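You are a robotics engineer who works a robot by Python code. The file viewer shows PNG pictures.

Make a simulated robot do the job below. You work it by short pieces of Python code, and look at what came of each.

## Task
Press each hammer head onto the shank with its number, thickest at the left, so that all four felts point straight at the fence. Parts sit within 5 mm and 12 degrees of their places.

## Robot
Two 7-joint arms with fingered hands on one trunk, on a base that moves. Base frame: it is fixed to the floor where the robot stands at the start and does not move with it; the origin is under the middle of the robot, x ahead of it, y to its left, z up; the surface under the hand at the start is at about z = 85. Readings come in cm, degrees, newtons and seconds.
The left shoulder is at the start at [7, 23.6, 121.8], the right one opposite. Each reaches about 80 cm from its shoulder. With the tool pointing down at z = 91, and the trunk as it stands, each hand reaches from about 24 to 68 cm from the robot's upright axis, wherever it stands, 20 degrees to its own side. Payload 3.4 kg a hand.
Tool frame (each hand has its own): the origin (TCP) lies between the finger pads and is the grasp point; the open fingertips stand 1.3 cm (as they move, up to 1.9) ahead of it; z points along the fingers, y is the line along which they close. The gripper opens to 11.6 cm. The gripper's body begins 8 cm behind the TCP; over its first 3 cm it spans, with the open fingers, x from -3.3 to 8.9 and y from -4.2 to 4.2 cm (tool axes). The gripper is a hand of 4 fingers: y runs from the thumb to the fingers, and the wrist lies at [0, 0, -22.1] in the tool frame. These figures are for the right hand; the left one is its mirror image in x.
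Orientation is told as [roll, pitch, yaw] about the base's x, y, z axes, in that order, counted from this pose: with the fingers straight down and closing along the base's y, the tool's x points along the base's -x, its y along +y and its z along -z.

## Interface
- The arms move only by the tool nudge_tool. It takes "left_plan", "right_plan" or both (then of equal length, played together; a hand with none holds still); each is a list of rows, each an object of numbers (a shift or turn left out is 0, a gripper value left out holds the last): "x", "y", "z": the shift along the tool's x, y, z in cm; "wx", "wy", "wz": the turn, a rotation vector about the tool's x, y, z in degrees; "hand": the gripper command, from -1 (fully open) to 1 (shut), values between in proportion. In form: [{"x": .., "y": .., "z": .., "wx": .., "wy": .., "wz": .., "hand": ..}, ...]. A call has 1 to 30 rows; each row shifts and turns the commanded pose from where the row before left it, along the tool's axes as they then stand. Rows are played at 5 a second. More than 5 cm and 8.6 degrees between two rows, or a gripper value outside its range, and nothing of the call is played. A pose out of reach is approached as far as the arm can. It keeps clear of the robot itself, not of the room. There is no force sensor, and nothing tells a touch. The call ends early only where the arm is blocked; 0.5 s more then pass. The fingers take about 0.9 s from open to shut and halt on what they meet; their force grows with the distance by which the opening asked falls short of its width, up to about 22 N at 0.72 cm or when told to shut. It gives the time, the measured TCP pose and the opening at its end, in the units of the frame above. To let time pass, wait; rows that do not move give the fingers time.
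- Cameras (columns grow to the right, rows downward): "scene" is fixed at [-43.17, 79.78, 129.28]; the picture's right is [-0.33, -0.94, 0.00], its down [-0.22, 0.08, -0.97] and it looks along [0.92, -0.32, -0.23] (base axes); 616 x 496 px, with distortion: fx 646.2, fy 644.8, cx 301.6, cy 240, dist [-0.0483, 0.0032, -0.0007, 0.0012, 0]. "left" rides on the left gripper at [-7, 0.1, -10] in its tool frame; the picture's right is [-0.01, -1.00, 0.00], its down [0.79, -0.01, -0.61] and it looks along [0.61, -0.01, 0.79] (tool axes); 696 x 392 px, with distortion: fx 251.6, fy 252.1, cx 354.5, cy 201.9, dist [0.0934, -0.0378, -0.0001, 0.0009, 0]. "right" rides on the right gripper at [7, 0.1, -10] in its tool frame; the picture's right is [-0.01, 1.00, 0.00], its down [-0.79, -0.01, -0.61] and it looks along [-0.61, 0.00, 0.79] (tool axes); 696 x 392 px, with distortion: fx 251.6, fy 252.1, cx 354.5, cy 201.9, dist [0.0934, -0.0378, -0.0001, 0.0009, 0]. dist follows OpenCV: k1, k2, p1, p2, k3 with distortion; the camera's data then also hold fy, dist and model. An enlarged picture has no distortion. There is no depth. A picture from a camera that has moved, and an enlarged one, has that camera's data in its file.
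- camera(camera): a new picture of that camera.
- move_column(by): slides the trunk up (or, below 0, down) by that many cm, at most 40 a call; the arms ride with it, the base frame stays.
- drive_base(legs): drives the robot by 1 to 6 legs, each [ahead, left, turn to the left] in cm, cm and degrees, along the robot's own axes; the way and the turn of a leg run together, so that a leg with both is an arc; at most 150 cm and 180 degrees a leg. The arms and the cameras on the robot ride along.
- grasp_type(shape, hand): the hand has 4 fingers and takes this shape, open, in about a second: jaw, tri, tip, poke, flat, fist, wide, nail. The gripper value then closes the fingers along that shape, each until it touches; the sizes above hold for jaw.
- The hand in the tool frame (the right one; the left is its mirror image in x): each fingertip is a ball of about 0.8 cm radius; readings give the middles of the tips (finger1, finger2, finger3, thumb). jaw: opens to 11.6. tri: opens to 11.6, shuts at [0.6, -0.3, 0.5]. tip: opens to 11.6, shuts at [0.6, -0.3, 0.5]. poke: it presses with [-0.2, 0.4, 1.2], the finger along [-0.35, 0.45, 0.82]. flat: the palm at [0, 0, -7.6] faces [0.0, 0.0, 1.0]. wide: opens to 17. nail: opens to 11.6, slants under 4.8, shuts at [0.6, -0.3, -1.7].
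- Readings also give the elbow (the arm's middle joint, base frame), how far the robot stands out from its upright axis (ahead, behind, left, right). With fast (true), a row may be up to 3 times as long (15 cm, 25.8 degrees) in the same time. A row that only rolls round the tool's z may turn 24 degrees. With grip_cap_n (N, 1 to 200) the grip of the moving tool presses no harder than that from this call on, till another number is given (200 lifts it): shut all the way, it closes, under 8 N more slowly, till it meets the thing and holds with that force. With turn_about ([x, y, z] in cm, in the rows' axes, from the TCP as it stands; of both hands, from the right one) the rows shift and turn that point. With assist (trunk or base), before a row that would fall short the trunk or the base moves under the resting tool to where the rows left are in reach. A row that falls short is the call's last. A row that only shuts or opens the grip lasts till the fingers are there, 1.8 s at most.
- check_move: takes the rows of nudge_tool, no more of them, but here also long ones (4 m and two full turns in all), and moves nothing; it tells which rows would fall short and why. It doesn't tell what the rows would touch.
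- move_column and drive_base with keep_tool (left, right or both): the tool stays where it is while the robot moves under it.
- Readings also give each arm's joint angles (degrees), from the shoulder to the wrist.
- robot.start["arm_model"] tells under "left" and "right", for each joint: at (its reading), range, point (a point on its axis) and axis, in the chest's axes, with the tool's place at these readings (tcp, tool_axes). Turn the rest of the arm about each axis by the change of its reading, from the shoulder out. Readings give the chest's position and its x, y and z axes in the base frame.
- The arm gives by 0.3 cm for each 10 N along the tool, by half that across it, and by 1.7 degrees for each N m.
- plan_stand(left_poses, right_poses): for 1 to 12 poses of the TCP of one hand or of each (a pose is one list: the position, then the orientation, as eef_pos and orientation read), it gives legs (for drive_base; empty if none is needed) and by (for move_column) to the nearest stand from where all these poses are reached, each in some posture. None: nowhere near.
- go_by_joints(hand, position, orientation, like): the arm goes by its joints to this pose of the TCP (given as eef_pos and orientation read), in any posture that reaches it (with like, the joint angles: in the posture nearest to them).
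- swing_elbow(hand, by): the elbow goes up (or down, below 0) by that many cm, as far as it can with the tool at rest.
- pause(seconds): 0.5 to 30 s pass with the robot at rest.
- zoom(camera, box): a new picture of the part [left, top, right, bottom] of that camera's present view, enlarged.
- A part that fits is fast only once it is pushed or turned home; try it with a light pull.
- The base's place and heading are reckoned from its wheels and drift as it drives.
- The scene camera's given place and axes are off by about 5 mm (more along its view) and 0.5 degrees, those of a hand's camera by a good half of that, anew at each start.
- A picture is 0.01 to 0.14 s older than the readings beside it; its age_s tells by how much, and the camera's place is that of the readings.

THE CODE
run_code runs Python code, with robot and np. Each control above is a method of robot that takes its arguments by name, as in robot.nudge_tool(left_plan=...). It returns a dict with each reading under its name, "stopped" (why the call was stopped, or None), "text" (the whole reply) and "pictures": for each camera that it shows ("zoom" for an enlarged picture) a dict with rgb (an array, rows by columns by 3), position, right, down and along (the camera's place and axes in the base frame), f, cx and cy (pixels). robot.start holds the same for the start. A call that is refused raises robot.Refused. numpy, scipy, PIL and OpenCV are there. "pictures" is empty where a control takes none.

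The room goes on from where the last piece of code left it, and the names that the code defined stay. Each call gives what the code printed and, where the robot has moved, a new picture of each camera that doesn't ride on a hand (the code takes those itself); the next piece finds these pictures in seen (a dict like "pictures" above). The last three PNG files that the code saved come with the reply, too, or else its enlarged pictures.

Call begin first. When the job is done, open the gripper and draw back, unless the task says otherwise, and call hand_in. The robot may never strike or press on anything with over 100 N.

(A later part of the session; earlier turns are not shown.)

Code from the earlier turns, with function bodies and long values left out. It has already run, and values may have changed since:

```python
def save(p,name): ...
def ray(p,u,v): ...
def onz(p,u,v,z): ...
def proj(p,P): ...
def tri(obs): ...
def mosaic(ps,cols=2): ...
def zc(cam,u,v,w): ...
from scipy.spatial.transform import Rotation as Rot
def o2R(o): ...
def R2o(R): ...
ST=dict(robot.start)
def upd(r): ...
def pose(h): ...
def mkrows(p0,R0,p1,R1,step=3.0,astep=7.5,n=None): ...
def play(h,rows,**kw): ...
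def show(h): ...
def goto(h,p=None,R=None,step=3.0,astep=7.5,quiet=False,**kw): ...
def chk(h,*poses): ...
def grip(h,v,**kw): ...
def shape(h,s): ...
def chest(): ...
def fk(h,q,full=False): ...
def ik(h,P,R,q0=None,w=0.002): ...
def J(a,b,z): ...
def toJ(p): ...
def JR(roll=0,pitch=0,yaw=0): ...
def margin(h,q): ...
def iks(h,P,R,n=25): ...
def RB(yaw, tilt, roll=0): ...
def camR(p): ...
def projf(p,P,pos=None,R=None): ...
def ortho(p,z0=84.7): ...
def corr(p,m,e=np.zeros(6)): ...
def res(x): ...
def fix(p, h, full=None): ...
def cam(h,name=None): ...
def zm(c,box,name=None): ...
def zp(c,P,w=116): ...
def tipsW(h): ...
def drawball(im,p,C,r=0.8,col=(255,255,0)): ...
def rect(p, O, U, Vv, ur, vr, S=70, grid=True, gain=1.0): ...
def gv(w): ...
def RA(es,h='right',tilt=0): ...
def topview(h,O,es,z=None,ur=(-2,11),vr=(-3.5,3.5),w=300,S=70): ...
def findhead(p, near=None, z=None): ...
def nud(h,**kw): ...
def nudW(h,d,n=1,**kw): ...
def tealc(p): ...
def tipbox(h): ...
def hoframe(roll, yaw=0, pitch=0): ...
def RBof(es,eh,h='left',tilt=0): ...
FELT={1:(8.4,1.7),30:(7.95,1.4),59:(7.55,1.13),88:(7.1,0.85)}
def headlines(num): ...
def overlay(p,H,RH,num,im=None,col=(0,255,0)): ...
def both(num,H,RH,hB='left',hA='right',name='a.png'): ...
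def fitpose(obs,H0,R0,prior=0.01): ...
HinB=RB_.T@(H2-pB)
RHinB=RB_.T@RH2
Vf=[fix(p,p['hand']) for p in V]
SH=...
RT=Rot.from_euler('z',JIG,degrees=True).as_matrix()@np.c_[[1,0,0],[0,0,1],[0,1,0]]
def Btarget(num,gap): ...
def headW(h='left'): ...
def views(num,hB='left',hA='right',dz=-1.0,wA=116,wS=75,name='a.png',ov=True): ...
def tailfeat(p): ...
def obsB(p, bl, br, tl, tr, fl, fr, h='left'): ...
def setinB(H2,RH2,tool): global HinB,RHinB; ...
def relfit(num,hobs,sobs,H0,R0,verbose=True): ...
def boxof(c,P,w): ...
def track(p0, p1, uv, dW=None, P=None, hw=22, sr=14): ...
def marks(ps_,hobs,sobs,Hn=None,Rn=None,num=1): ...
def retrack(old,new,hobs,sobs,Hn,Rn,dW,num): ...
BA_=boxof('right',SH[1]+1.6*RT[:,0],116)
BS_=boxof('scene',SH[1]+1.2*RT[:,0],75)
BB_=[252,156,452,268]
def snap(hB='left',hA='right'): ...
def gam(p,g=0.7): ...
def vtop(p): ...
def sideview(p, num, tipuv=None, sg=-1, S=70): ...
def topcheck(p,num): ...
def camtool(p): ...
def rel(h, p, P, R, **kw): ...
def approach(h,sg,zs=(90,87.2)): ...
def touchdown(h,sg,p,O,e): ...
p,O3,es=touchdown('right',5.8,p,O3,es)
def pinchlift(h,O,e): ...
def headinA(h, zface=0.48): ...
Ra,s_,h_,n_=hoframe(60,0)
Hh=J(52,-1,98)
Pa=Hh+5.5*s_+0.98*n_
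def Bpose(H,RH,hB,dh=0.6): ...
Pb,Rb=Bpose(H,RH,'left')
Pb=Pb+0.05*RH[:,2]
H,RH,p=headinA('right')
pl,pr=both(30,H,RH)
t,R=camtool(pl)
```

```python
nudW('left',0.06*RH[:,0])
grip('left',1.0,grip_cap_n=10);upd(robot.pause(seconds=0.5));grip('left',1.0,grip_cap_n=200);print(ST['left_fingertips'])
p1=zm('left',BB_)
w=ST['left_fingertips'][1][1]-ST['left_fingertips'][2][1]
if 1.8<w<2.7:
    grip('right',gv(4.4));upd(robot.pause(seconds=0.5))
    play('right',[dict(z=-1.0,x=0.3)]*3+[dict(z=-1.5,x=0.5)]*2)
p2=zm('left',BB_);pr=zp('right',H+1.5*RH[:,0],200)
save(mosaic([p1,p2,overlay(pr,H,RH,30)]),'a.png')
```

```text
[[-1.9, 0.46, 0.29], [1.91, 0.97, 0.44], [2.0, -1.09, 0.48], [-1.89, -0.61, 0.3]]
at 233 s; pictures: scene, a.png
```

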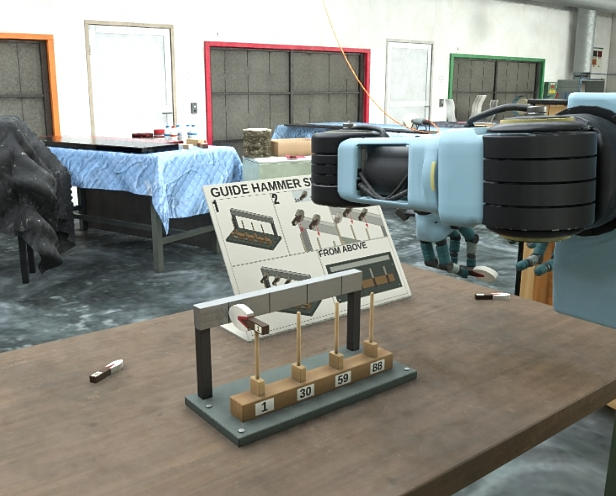

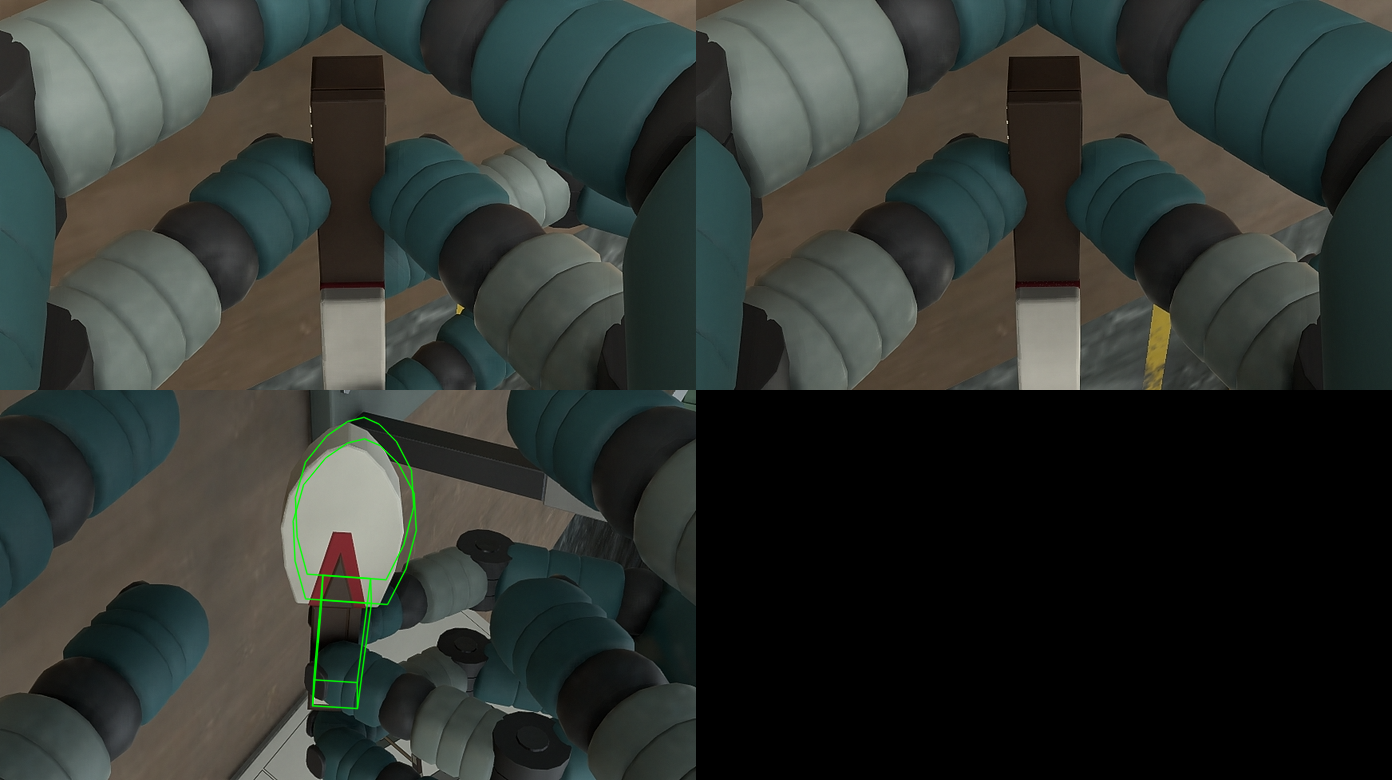

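```python
pr_=pose('right');goto('right',pr_[0]-5*pr_[1][:,2]-4*RH[:,0],quiet=True);grip('right',-1)
def carry(num,gap=4.0):
    global HinB,RHinB
    HinB=np.array([2.0,0,0.65]);RHinB=Rot.from_euler('y',-6,degrees=True).as_matrix()@np.c_[[1,0,0],[0,0,-1],[0,-1,0]]
    Pt,Rt=Btarget(num,gap);bb_=toJ(Pt)[1];print(R2o(Rt))
    way=[(J(52,8,110),JR(-10,0,0)),(J(50,8+(bb_-8)*.4,112),JR(0,0,60)),(J(49,8+(bb_-8)*.75,112),JR(0,0,120)),(Pt+[0,0,4],Rt)]
    c=chk('left',*way,Btarget(num,-1.5))
    if 'every row' not in c['text']: return
    for P,R in way: goto('left',P,R,step=2.5,astep=6,quiet=True)
    goto('left',Pt,Rt,step=1.2)
    goto('right',J(42,-2,102),JR(70,0,0),quiet=True)
    PV,RV=J(39,bb_-15.7,97.3),JR(80,0,0)
    c=chk('right',(PV,RV))
    if 'every row' in c['text']: goto('right',PV,RV)
carry(30,3.0)
def setboxes(num,hA='right',dz=0.8):
    global BA_,BS_
    BA_=boxof(hA,SH[num]+1.6*RT[:,0]+[0,0,dz],116);BS_=boxof('scene',SH[num]+1.2*RT[:,0]+[0,0,dz+.5],85)
setboxes(30)
pa,ps,pb=snap()
save(mosaic([gam(pa),gam(pb)],1),'a.png');save(ps,'b.png')
```

```text
[   0.      6.   -161.31]
11 every row is in reach
left fingertips at the last pose, as now bent (base frame): [[32.2, 50.1, 98.2], [35.9, 50.9, 98.4], [35.3, 52.8, 98.4], [31.9, 51.0, 98.2]]
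left pos [33.91, 51.12, 103.29] ori [-0.2, 5.9, -161.2] w 0.12 q [129.0, 58.4, -125.8, 124.9, -80.0, 75.3, 150.1] elb [6.85, 67.22, 130.71]
2 every row is in reach
right fingertips at the last pose, as now bent (base frame): [[27.8, 34.1, 103.6], [31.4, 35.3, 103.6], [32.2, 33.0, 90.6], [28.6, 31.9, 90.6]]
right pos [30.22, 33.18, 97.35] ori [79.7, 0.0, 18.5] w 11.59 q [58.5, 52.1, -98.7, 122.4, -11.3, 13.7, 62.5] elb [37.18, -16.38, 111.6]
at 252 s; pictures: scene, a.png, b.png
```

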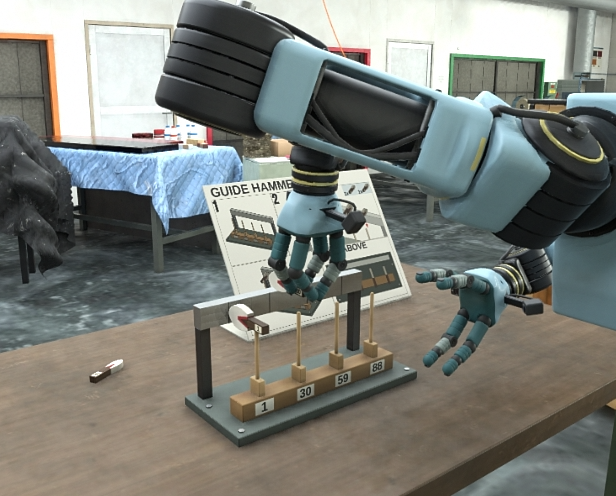

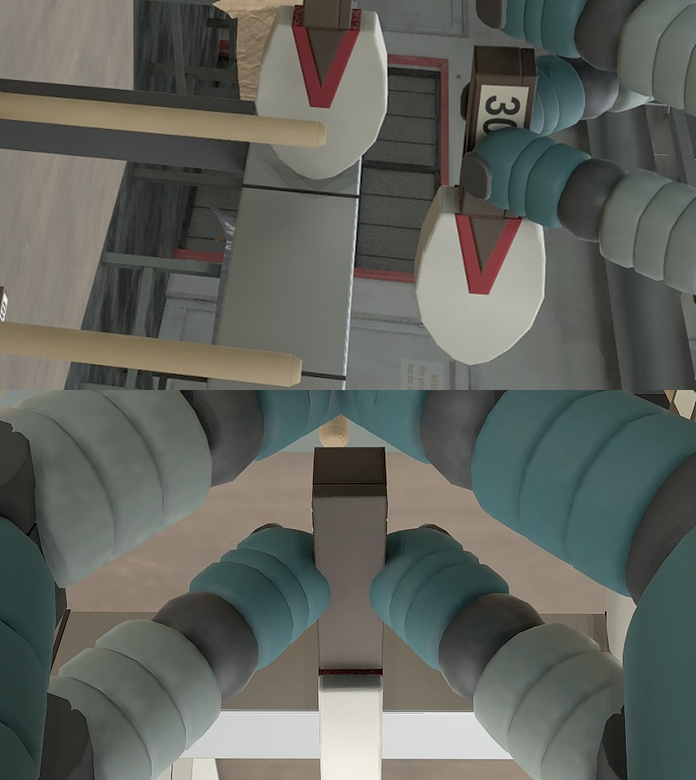

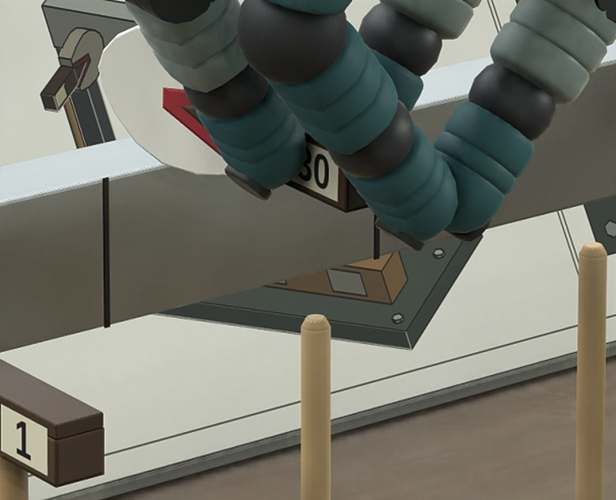

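```python
hobs=obsB(pb,(315,58),(385,58),(313,107),(387,107),(319,280),(382,280))+[(pa,(5.8,-.22,-.5),(469,292)),(pa,(5.8,.22,-.5),(489,294)),(pa,(3.6,-.7,-.5),(455,213)),(pa,(3.6,.7,-.5),(522,219)),(pa,(3.6,-1.0,-.5),(441,212)),(pa,(3.6,-1,.5),(444,186)),(pa,(0,-.6,-.5),(474,72)),(pa,(0,.6,-.5),(535,77)),(pa,(0,-.6,.5),(474,46)),(pa,(8.0,0,-.5),(473,364)),(ps,(5.8,.22,.5),(164,88)),(ps,(5.8,-.22,.5),(163,107)),(ps,(0,-.6,.5),(347,211))]
sobs=[(pa,'tip',(326,134)),(pa,'ax',(10,106)),(pb,'tip',(334,45)),(ps,'tip',(315,318)),(ps,'ax',(315,490))]
Hn,Rn,off,ang=relfit(30,hobs,sobs,*headW())
def correct(hB,num,Hn,Rn,gap,pB,step=0.6):
    # rigid move of the hand that takes the fitted head to the goal
    t,R=camtool(pB);W=RT@np.linalg.inv(Rn);Hg=SH[num]+[0,0,0.6+gap]
    P=Hg+W@(t-Hn);Rg=W@R
    play(hB,mkrows(t,R,P,Rg,step,2));upd(robot.pause(seconds=0.5));return Hg,RT.copy()
Hg,Rg=correct('left',30,Hn,Rn,0.45,pb)
def retrack2(old,new,hobs,sobs,H0,R0,H1,R1,num,hB='left'):
    mp={id(a):b for a,b in zip(old,new)};h2=[];s2=[]
    for p,m,uv in hobs:
        m_=np.array(m,float)-[2.2,0,0];P0=H0+R0@m_;P1=H1+R1@m_
        u,c=track(p,mp[id(p)],uv,P1-P0,P0,hw=12,sr=16)
        if c>0.75: h2.append((mp[id(p)],m,u))
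    for p,k,uv in sobs:
        if p.get('hand')!=hB: s2.append((mp[id(p)],k,uv))
    return h2,s2
old=(pa,ps,pb);pa,ps,pb=snap()
hobs,sobs=retrack2(old,(pa,ps,pb),hobs,sobs,Hn,Rn,Hg,Rg,30)
save(mosaic(marks((pa,pb),hobs,sobs),1),'a.png');save(marks((ps,),hobs,sobs)[0],'b.png')
```

```text
res [ 1. -1. -0. -1.  0. -1. -1. -0.  1. -0. -1.  0.  0.  0.  0. -0.  0.  1.
  1. -0. -0.  1. -2. -1.  1.  1.  1. -0.  0.  0. -1.  0. -1. -1. -0.  0.
 -1.  0. -1. -1. -0. -0.  3.  1.  1.  0.]
mouth - tip (es,up,en) [0.28 2.93 0.33] angles(es,eh,en) [-0.43 -0.33  2.55] sd [0.03 0.02 0.02 0.72 0.29 0.28]
at 254 s; pictures: scene, a.png, b.png
```

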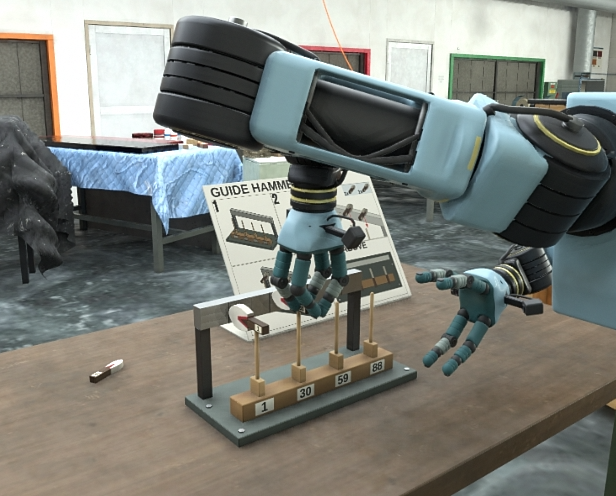

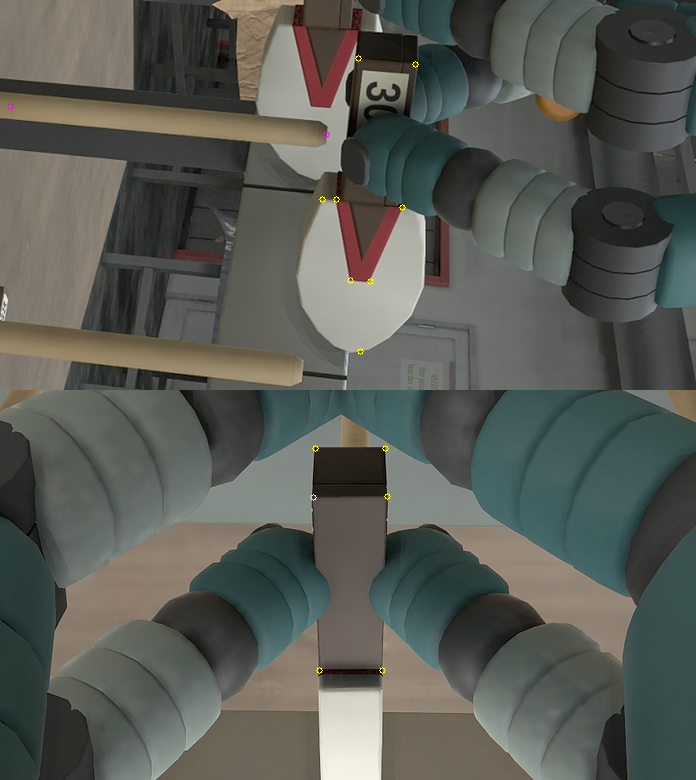

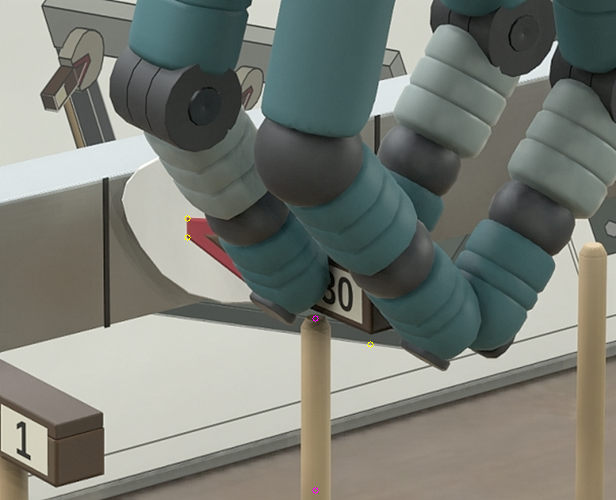

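```python
hobs=[o for o in hobs if not(o[0] is ps and o[1][0]==0)]+[(ps,(0,-.6,.5),(371,335))]
def shankB(p,rows=(38,52)):
    im=p['rgb'][rows[0]:rows[1],315:390].astype(float).mean(0);w=np.clip(im[:,0]-im[:,2],0,None);m=w>0.5*w.max()
    return (315+np.nonzero(m)[0].mean(),np.mean(rows))
print(shankB(pb));sobs.append((pb,'ax',shankB(pb)))
Hn,Rn,off,ang=relfit(30,hobs,sobs,Hg,Rg)
```

```text
(np.float64(354.0), np.float64(45.0))
res [ 1. -0. -1.  0.  0. -0. -1.  0.  1.  0. -1.  0.  0. -0.  1.  0.  0.  0.
  1. -1. -0. -0. -2.  0.  1. -1. -5.  1. -1. -1. -0.  0.  0.  0.  0.  1.
 -0.  0.  0.  0. -0.]
mouth - tip (es,up,en) [-0.1   0.43 -0.03] angles(es,eh,en) [ 0.82 -0.23  0.07] sd [0.02 0.02 0.02 0.77 0.35 0.28]
at 254 s; pictures: none, as the robot has not moved
```

```python
nudW('left',0.08*RT[:,0]+0.03*RT[:,2])
def press(steps,num,tipuv,hB='left',hA='right',sg=-1):
    out=[]
    for dz,dx in steps:
        nudW(hB,np.array([0,0,-dz])+dx*RT[:,0],2);a,s_c,b=snap(hB,hA);print(dz,ST[hB+'_eef_pos'],tailfeat(b),np.array(ST[hB+'_fingertips'])[1:3].ravel())
        out+=[sideview(a,num,tipuv,sg),gam(b)]
    save(mosaic(out),'a.png')
press([(0.45,0),(0.3,0),(0.2,0)],30,(326,134))
```

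```text
0.45 [33.78, 50.82, 100.43] (312, 387, 57, 108) [ 1.91  0.97  0.44  2.   -1.09  0.48]
0.3 [33.87, 50.81, 100.23] (312, 387, 58, 108) [ 1.91  0.97  0.44  2.   -1.09  0.48]
0.2 [33.69, 50.82, 100.05] (312, 387, 58, 104) [ 1.91  0.97  0.44  2.   -1.09  0.48]
at 257 s; pictures: scene, a.png
```

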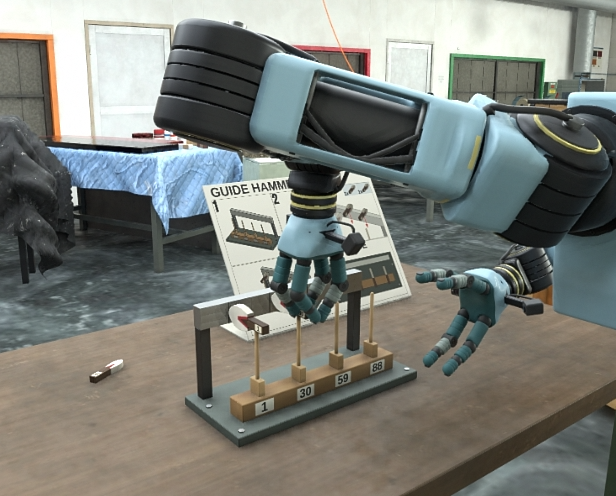

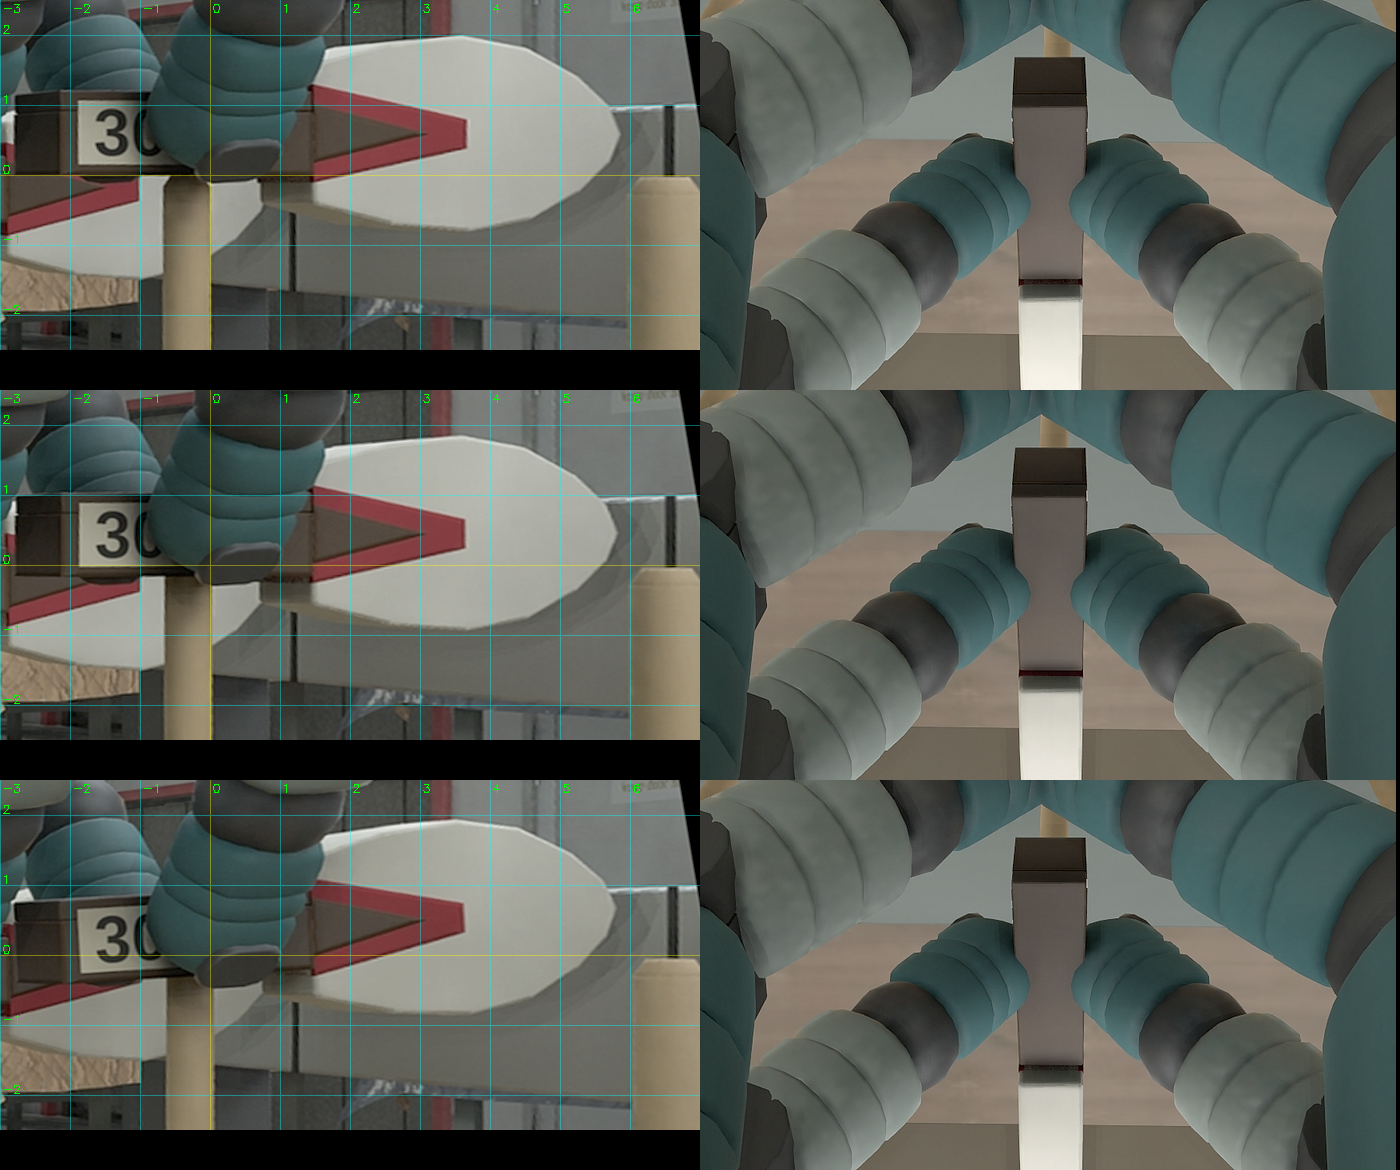

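```python
press([(0.2,0.05),(0.25,0.0),(0.25,0)],30,(326,134))
```

```text
0.2 [33.89, 50.8, 100.1] (312, 387, 59, 109) [ 1.91  0.97  0.44  2.   -1.09  0.48]
0.25 [33.74, 50.92, 99.79] (312, 387, 59, 106) [ 1.91  0.97  0.44  2.   -1.09  0.48]
0.25 [33.85, 50.85, 99.78] (312, 387, 59, 103) [ 1.91  0.97  0.44  2.   -1.09  0.48]
at 260 s; pictures: scene, a.png
```

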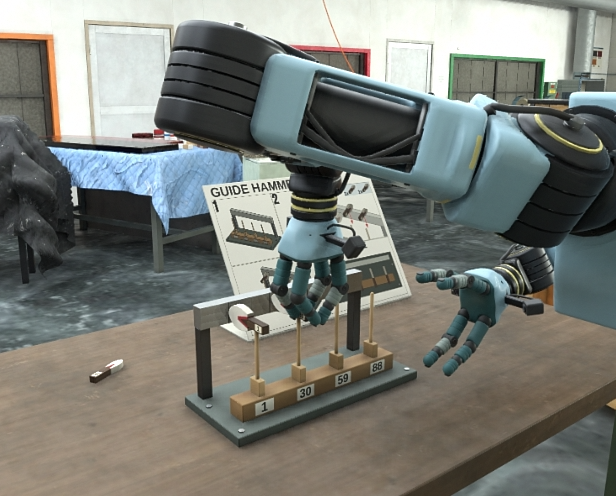

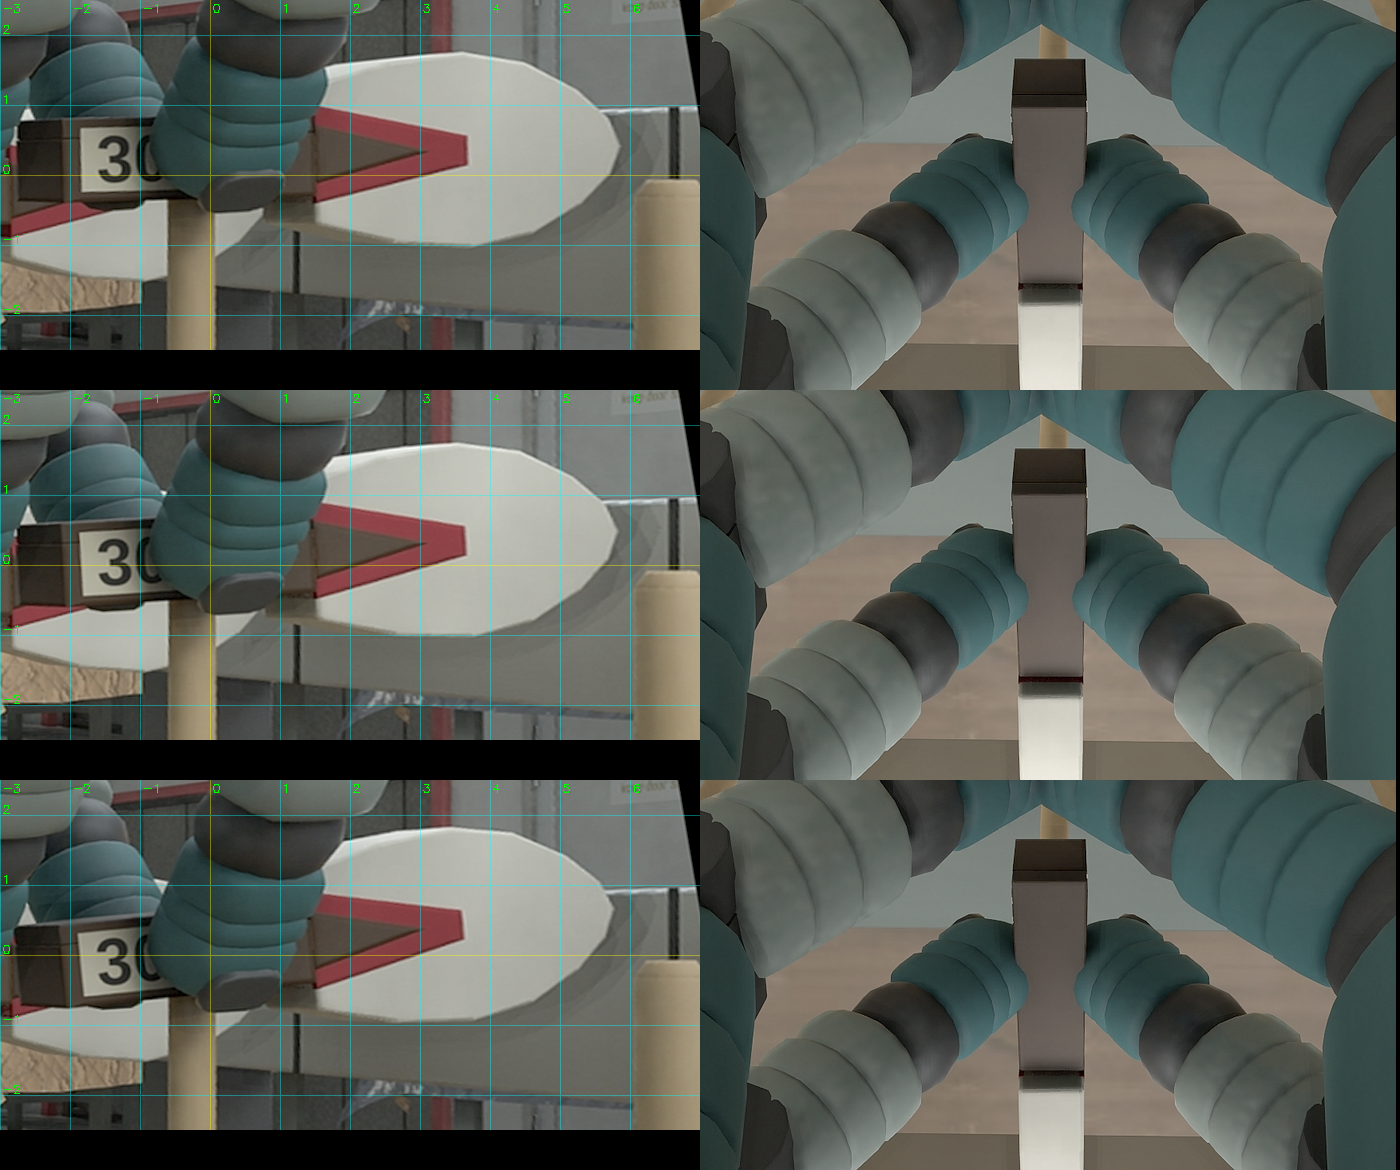

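```python
press([(0.1,0.12),(0.25,0.02),(0.25,0)],30,(326,134))
```

```text
0.1 [33.89, 50.86, 99.54] (312, 388, 59, 110) [ 1.91  0.97  0.44  2.   -1.09  0.48]
0.25 [33.99, 50.91, 99.45] (312, 388, 59, 108) [ 1.91  0.97  0.44  2.   -1.09  0.48]
0.25 [33.88, 50.79, 99.37] (313, 388, 60, 108) [ 1.91  0.97  0.44  2.   -1.09  0.48]
at 262 s; pictures: scene, a.png
```

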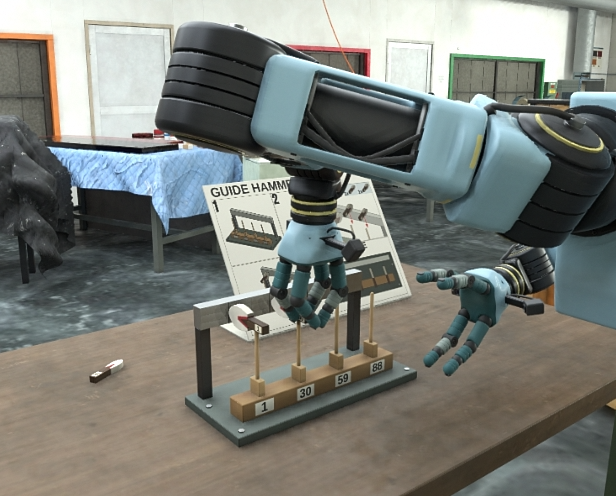

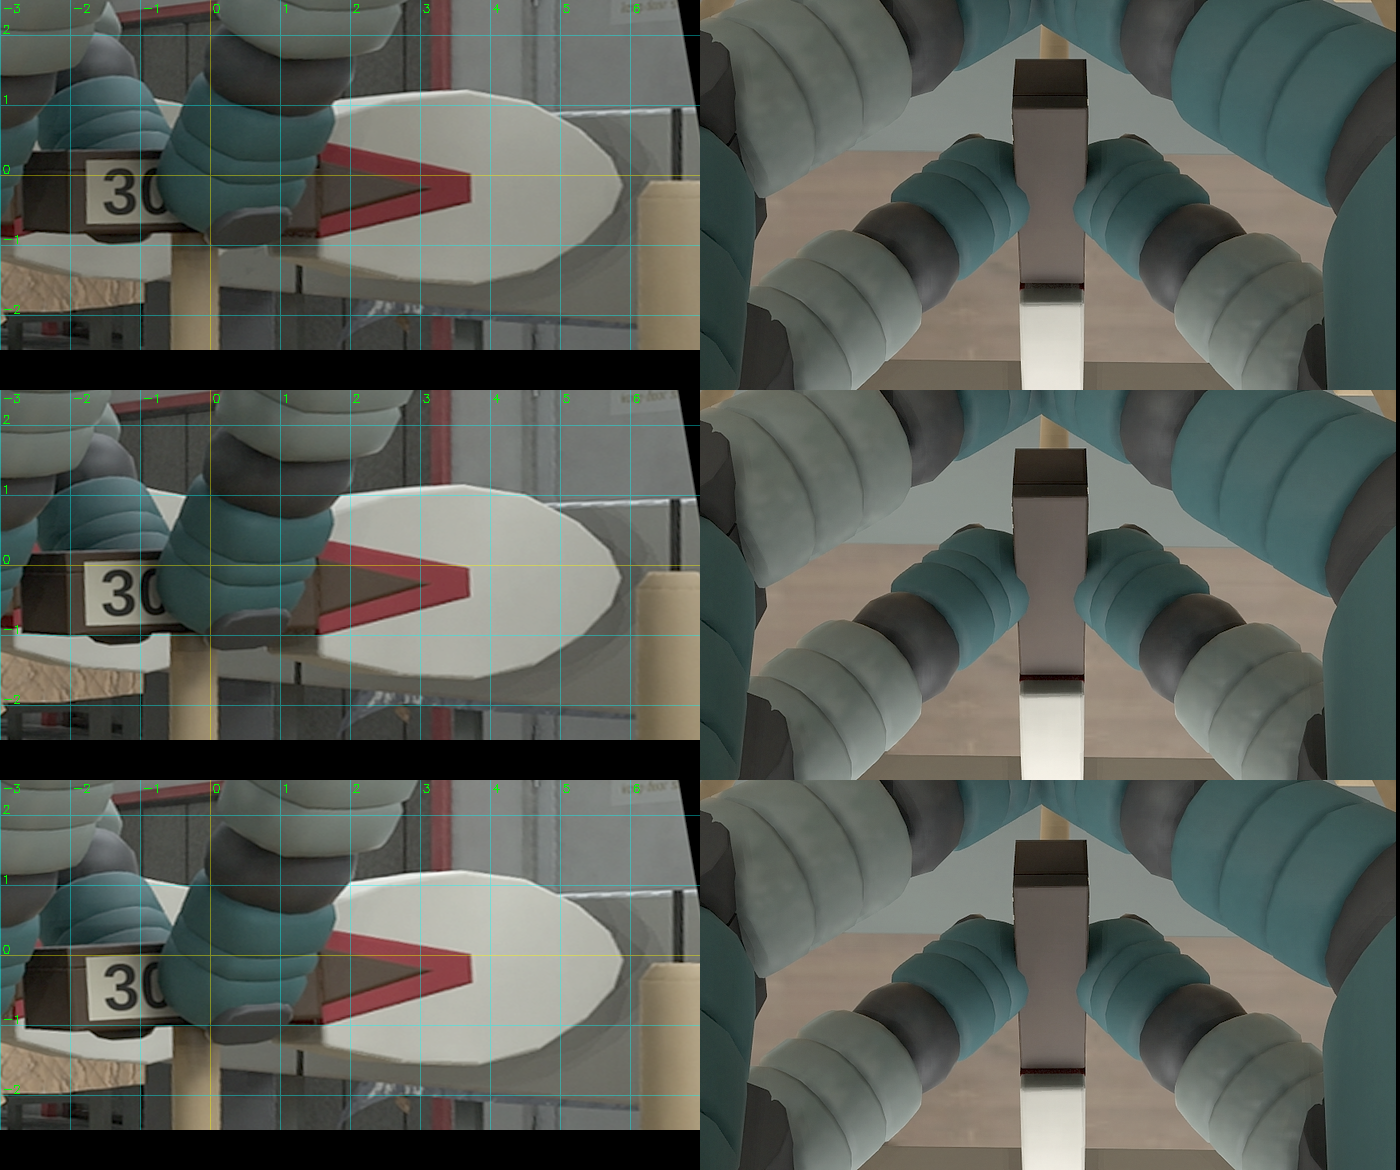

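```python
press([(0.15,0.0),(-0.95,-0.05),(-0.3,0)],30,(326,134))
```

```text
0.15 [33.82, 50.86, 99.2] (315, 390, 61, 108) [ 1.9   0.82  0.54  2.   -1.09  0.48]
-0.95 [33.88, 50.93, 99.44] (315, 390, 56, 106) [ 1.94  0.88  0.5   2.   -1.09  0.48]
-0.3 [33.9, 50.85, 99.52] (315, 390, 56, 109) [ 1.94  0.88  0.5   2.   -1.09  0.48]
at 264 s; pictures: scene, a.png
```

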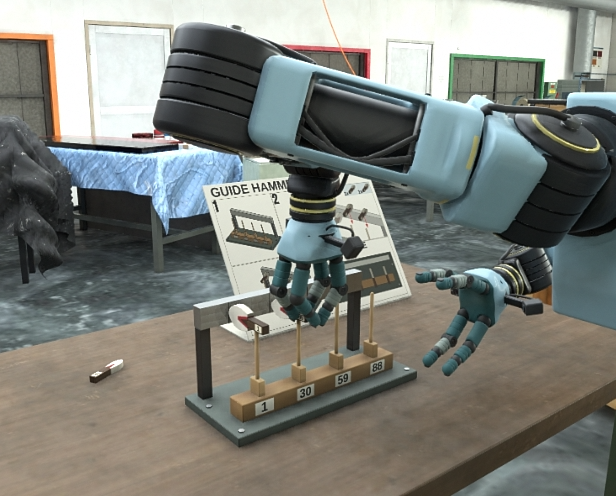

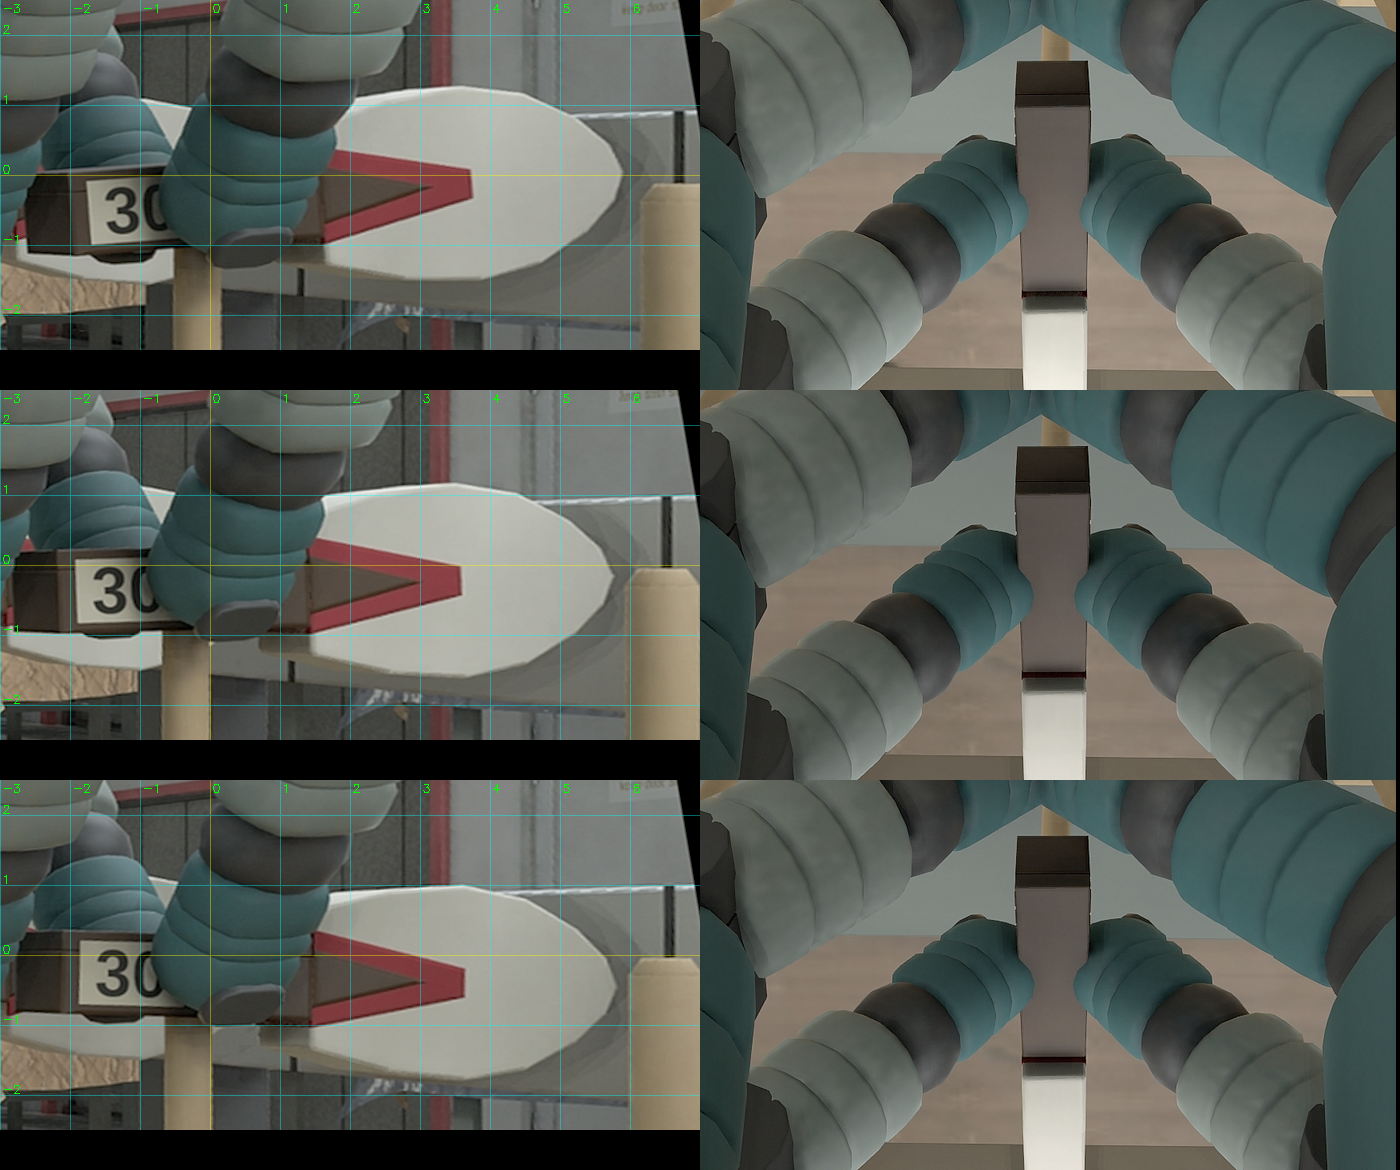

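```python
def release(num,tipuv,hB='left',hA='right',sg=-1,back=0.18):
    nudW(hB,[0,0,-back])
    grip(hB,gv(3.0));nudW(hB,[0,0,6],6)
    a,s_c,b=snap(hB,hA);b=zp(hB,SH[num]+2*RT[:,0],200)
    save(mosaic([sideview(a,num,tipuv,sg),topcheck(b,num),s_c,cam(hB)]),'a.png')
release(30,(326,134))
nudW('left',[0,0,6],3)
goto('left',J(49,37,115),JR(0,0,120),quiet=True);goto('left',J(50,36,116),JR(0,0,50),quiet=True)
goto('right',J(42,2,102),JR(70,0,0),quiet=True)
grip('right',gv(3.8))
O5,es=findhead(Vf[4],[68,-4,86]);print(O5,es,toJ(O5))
G=O5+5.6*es;Rp=RA(es);Pp=G+1.9*es;Pp[2]=94
c=chk('right',(J(50,-10,102),JR(20,0,30)),(Pp,Rp),(Pp-[0,0,7.6],Rp))
if 'every row' in c['text']:
    goto('right',J(50,-10,102),JR(20,0,30),quiet=True);goto('right',Pp,Rp)
    p=zc('right',352,150,280);O5,es=findhead(p,pose('right')[0]);print(O5,es)
    p,im=topview('right',O5,es);save(im,'b.png');cam('right','c.png')
```

```text
[63.45 -3.79 85.92] [ 0.99 -0.11  0.  ] [ 59.01 -23.62  85.92]
8 every row is in reach
right fingertips at the last pose, as now bent (base frame): [[72.4, -7.5, 85.9], [68.6, -6.9, 85.9], [69.2, -1.6, 86.0], [73.0, -2.0, 85.9]]
right pos [70.9, -4.78, 93.96] ori [0.1, 0.1, 173.8] w 3.69 q [84.9, 45.9, -93.9, 48.0, -87.8, 82.0, -63.1] elb [41.39, -12.28, 120.37]
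[68.35  0.18 85.92] [-0.28 -0.96  0.  ]
at 284 s; pictures: scene, a.png, b.png, c.png
```

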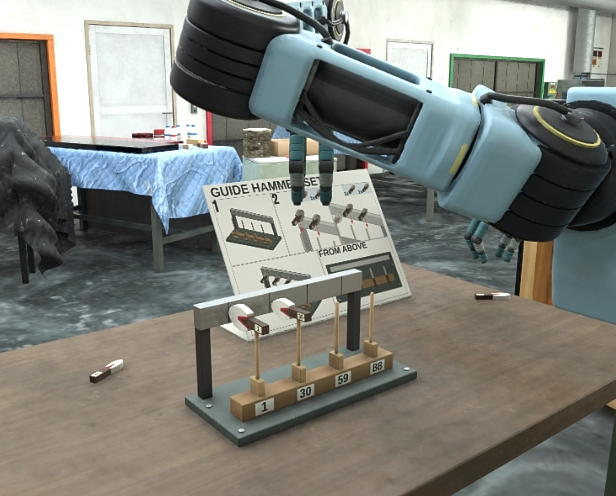

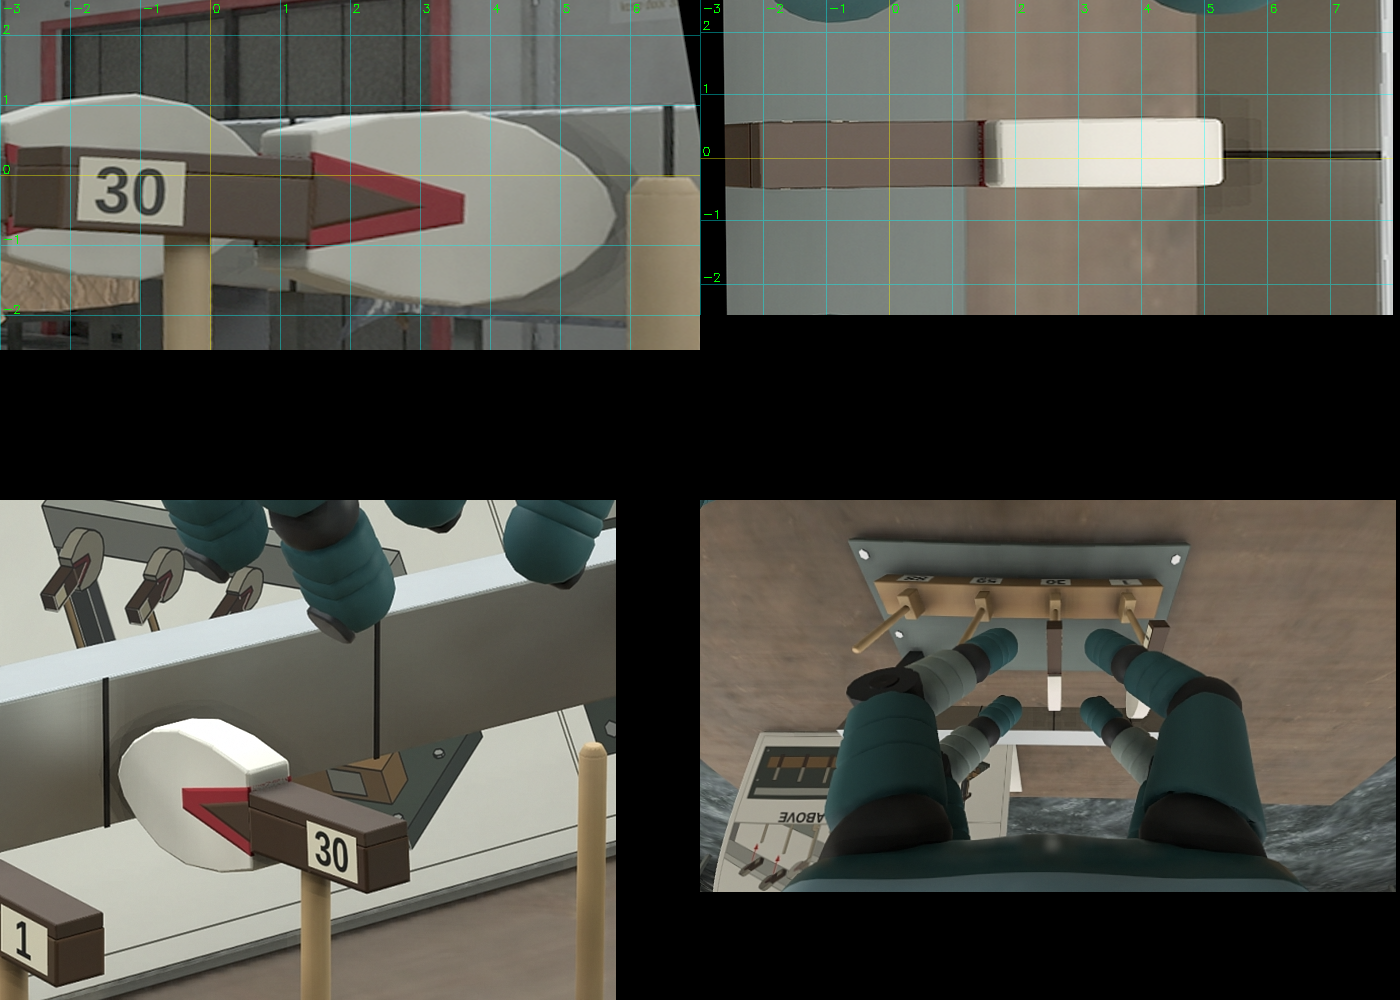

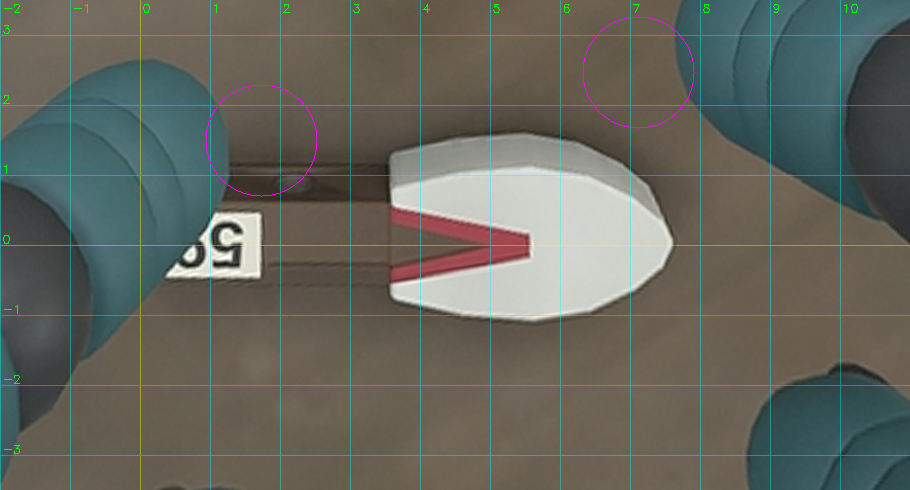

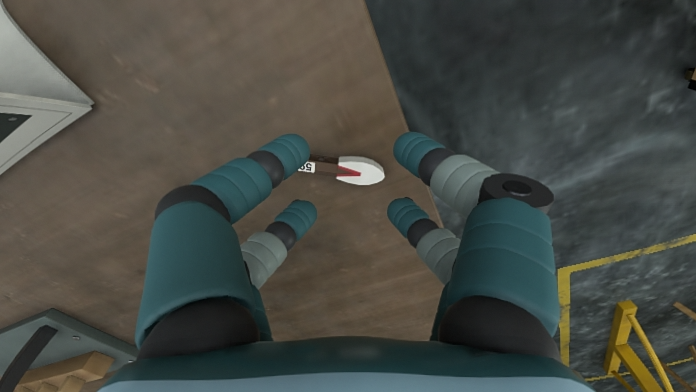

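```python
FELT[59]=(7.6,1.1)
G=O5+5.6*es;Rp=RA(es);Pp=G+1.9*es;Pp[2]=94
c=chk('right',(Pp,Rp),(Pp-[0,0,7.6],Rp))
goto('right',Pp,Rp)
p,O5,es=approach('right',5.6)
p,O5,es=touchdown('right',5.6,p,O5,es)
save(mosaic([p,zp('scene',O5+5*es,80)]),'a.png')
```

```text
5 every row is in reach
right fingertips at the last pose, as now bent (base frame): [[63.1, -8.0, 85.9], [64.2, -4.3, 85.9], [69.4, -5.8, 86.0], [68.4, -9.5, 85.9]]
right pos [66.32, -7.1, 93.91] ori [-0.1, 0.1, 73.9] w 3.69 q [87.1, 60.1, -97.2, 69.9, -88.2, 80.4, 44.5] elb [38.26, -18.54, 120.98]
head tail in tool [-7.67 -0.02  1.35] [ 1.  0. -0.] [66.3, -6.87, 87.18] [66.3  -7.   87.25]
right pos [66.4, -6.65, 86.37] ori [0.0, 0.2, 73.3] w 3.69 q [79.3, 55.3, -100.0, 63.2, -87.2, 70.5, 43.3] elb [39.4, -16.57, 118.56]
head tail in tool [-7.43  0.07  0.5 ] [ 1.   -0.01  0.  ] [66.44 -6.68 86.44]
at 291 s; pictures: scene, a.png
```

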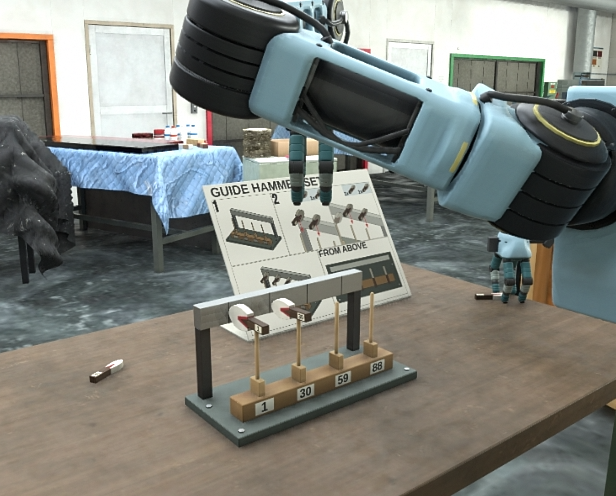

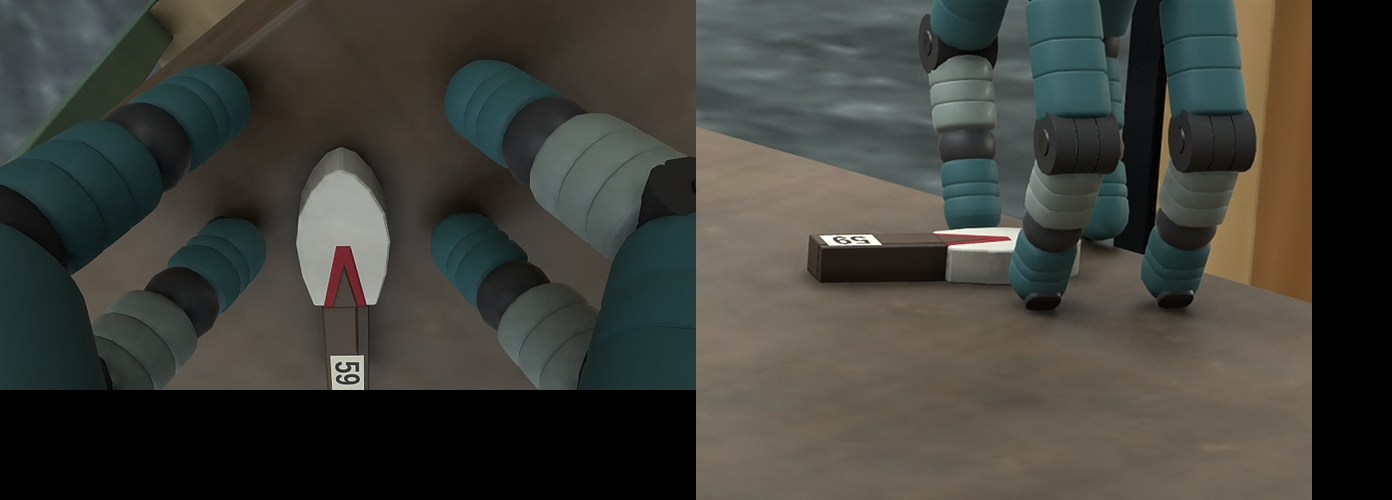

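```python
nud('right',y=-0.06,z=0.02)
pk=pinchlift('right',O5,es)
```

```text
[[1.94, 0.75, 0.37], [-1.91, 1.53, 0.57], [-1.95, -1.75, 0.55], [1.87, -0.55, 0.41]] [66.48, -6.52, 86.54]
[[1.94, 0.75, 0.37], [-1.91, 1.53, 0.57], [-1.95, -1.75, 0.55], [1.87, -0.55, 0.41]] [66.59, -6.61, 88.98]
at 296 s; pictures: scene, a.png
```

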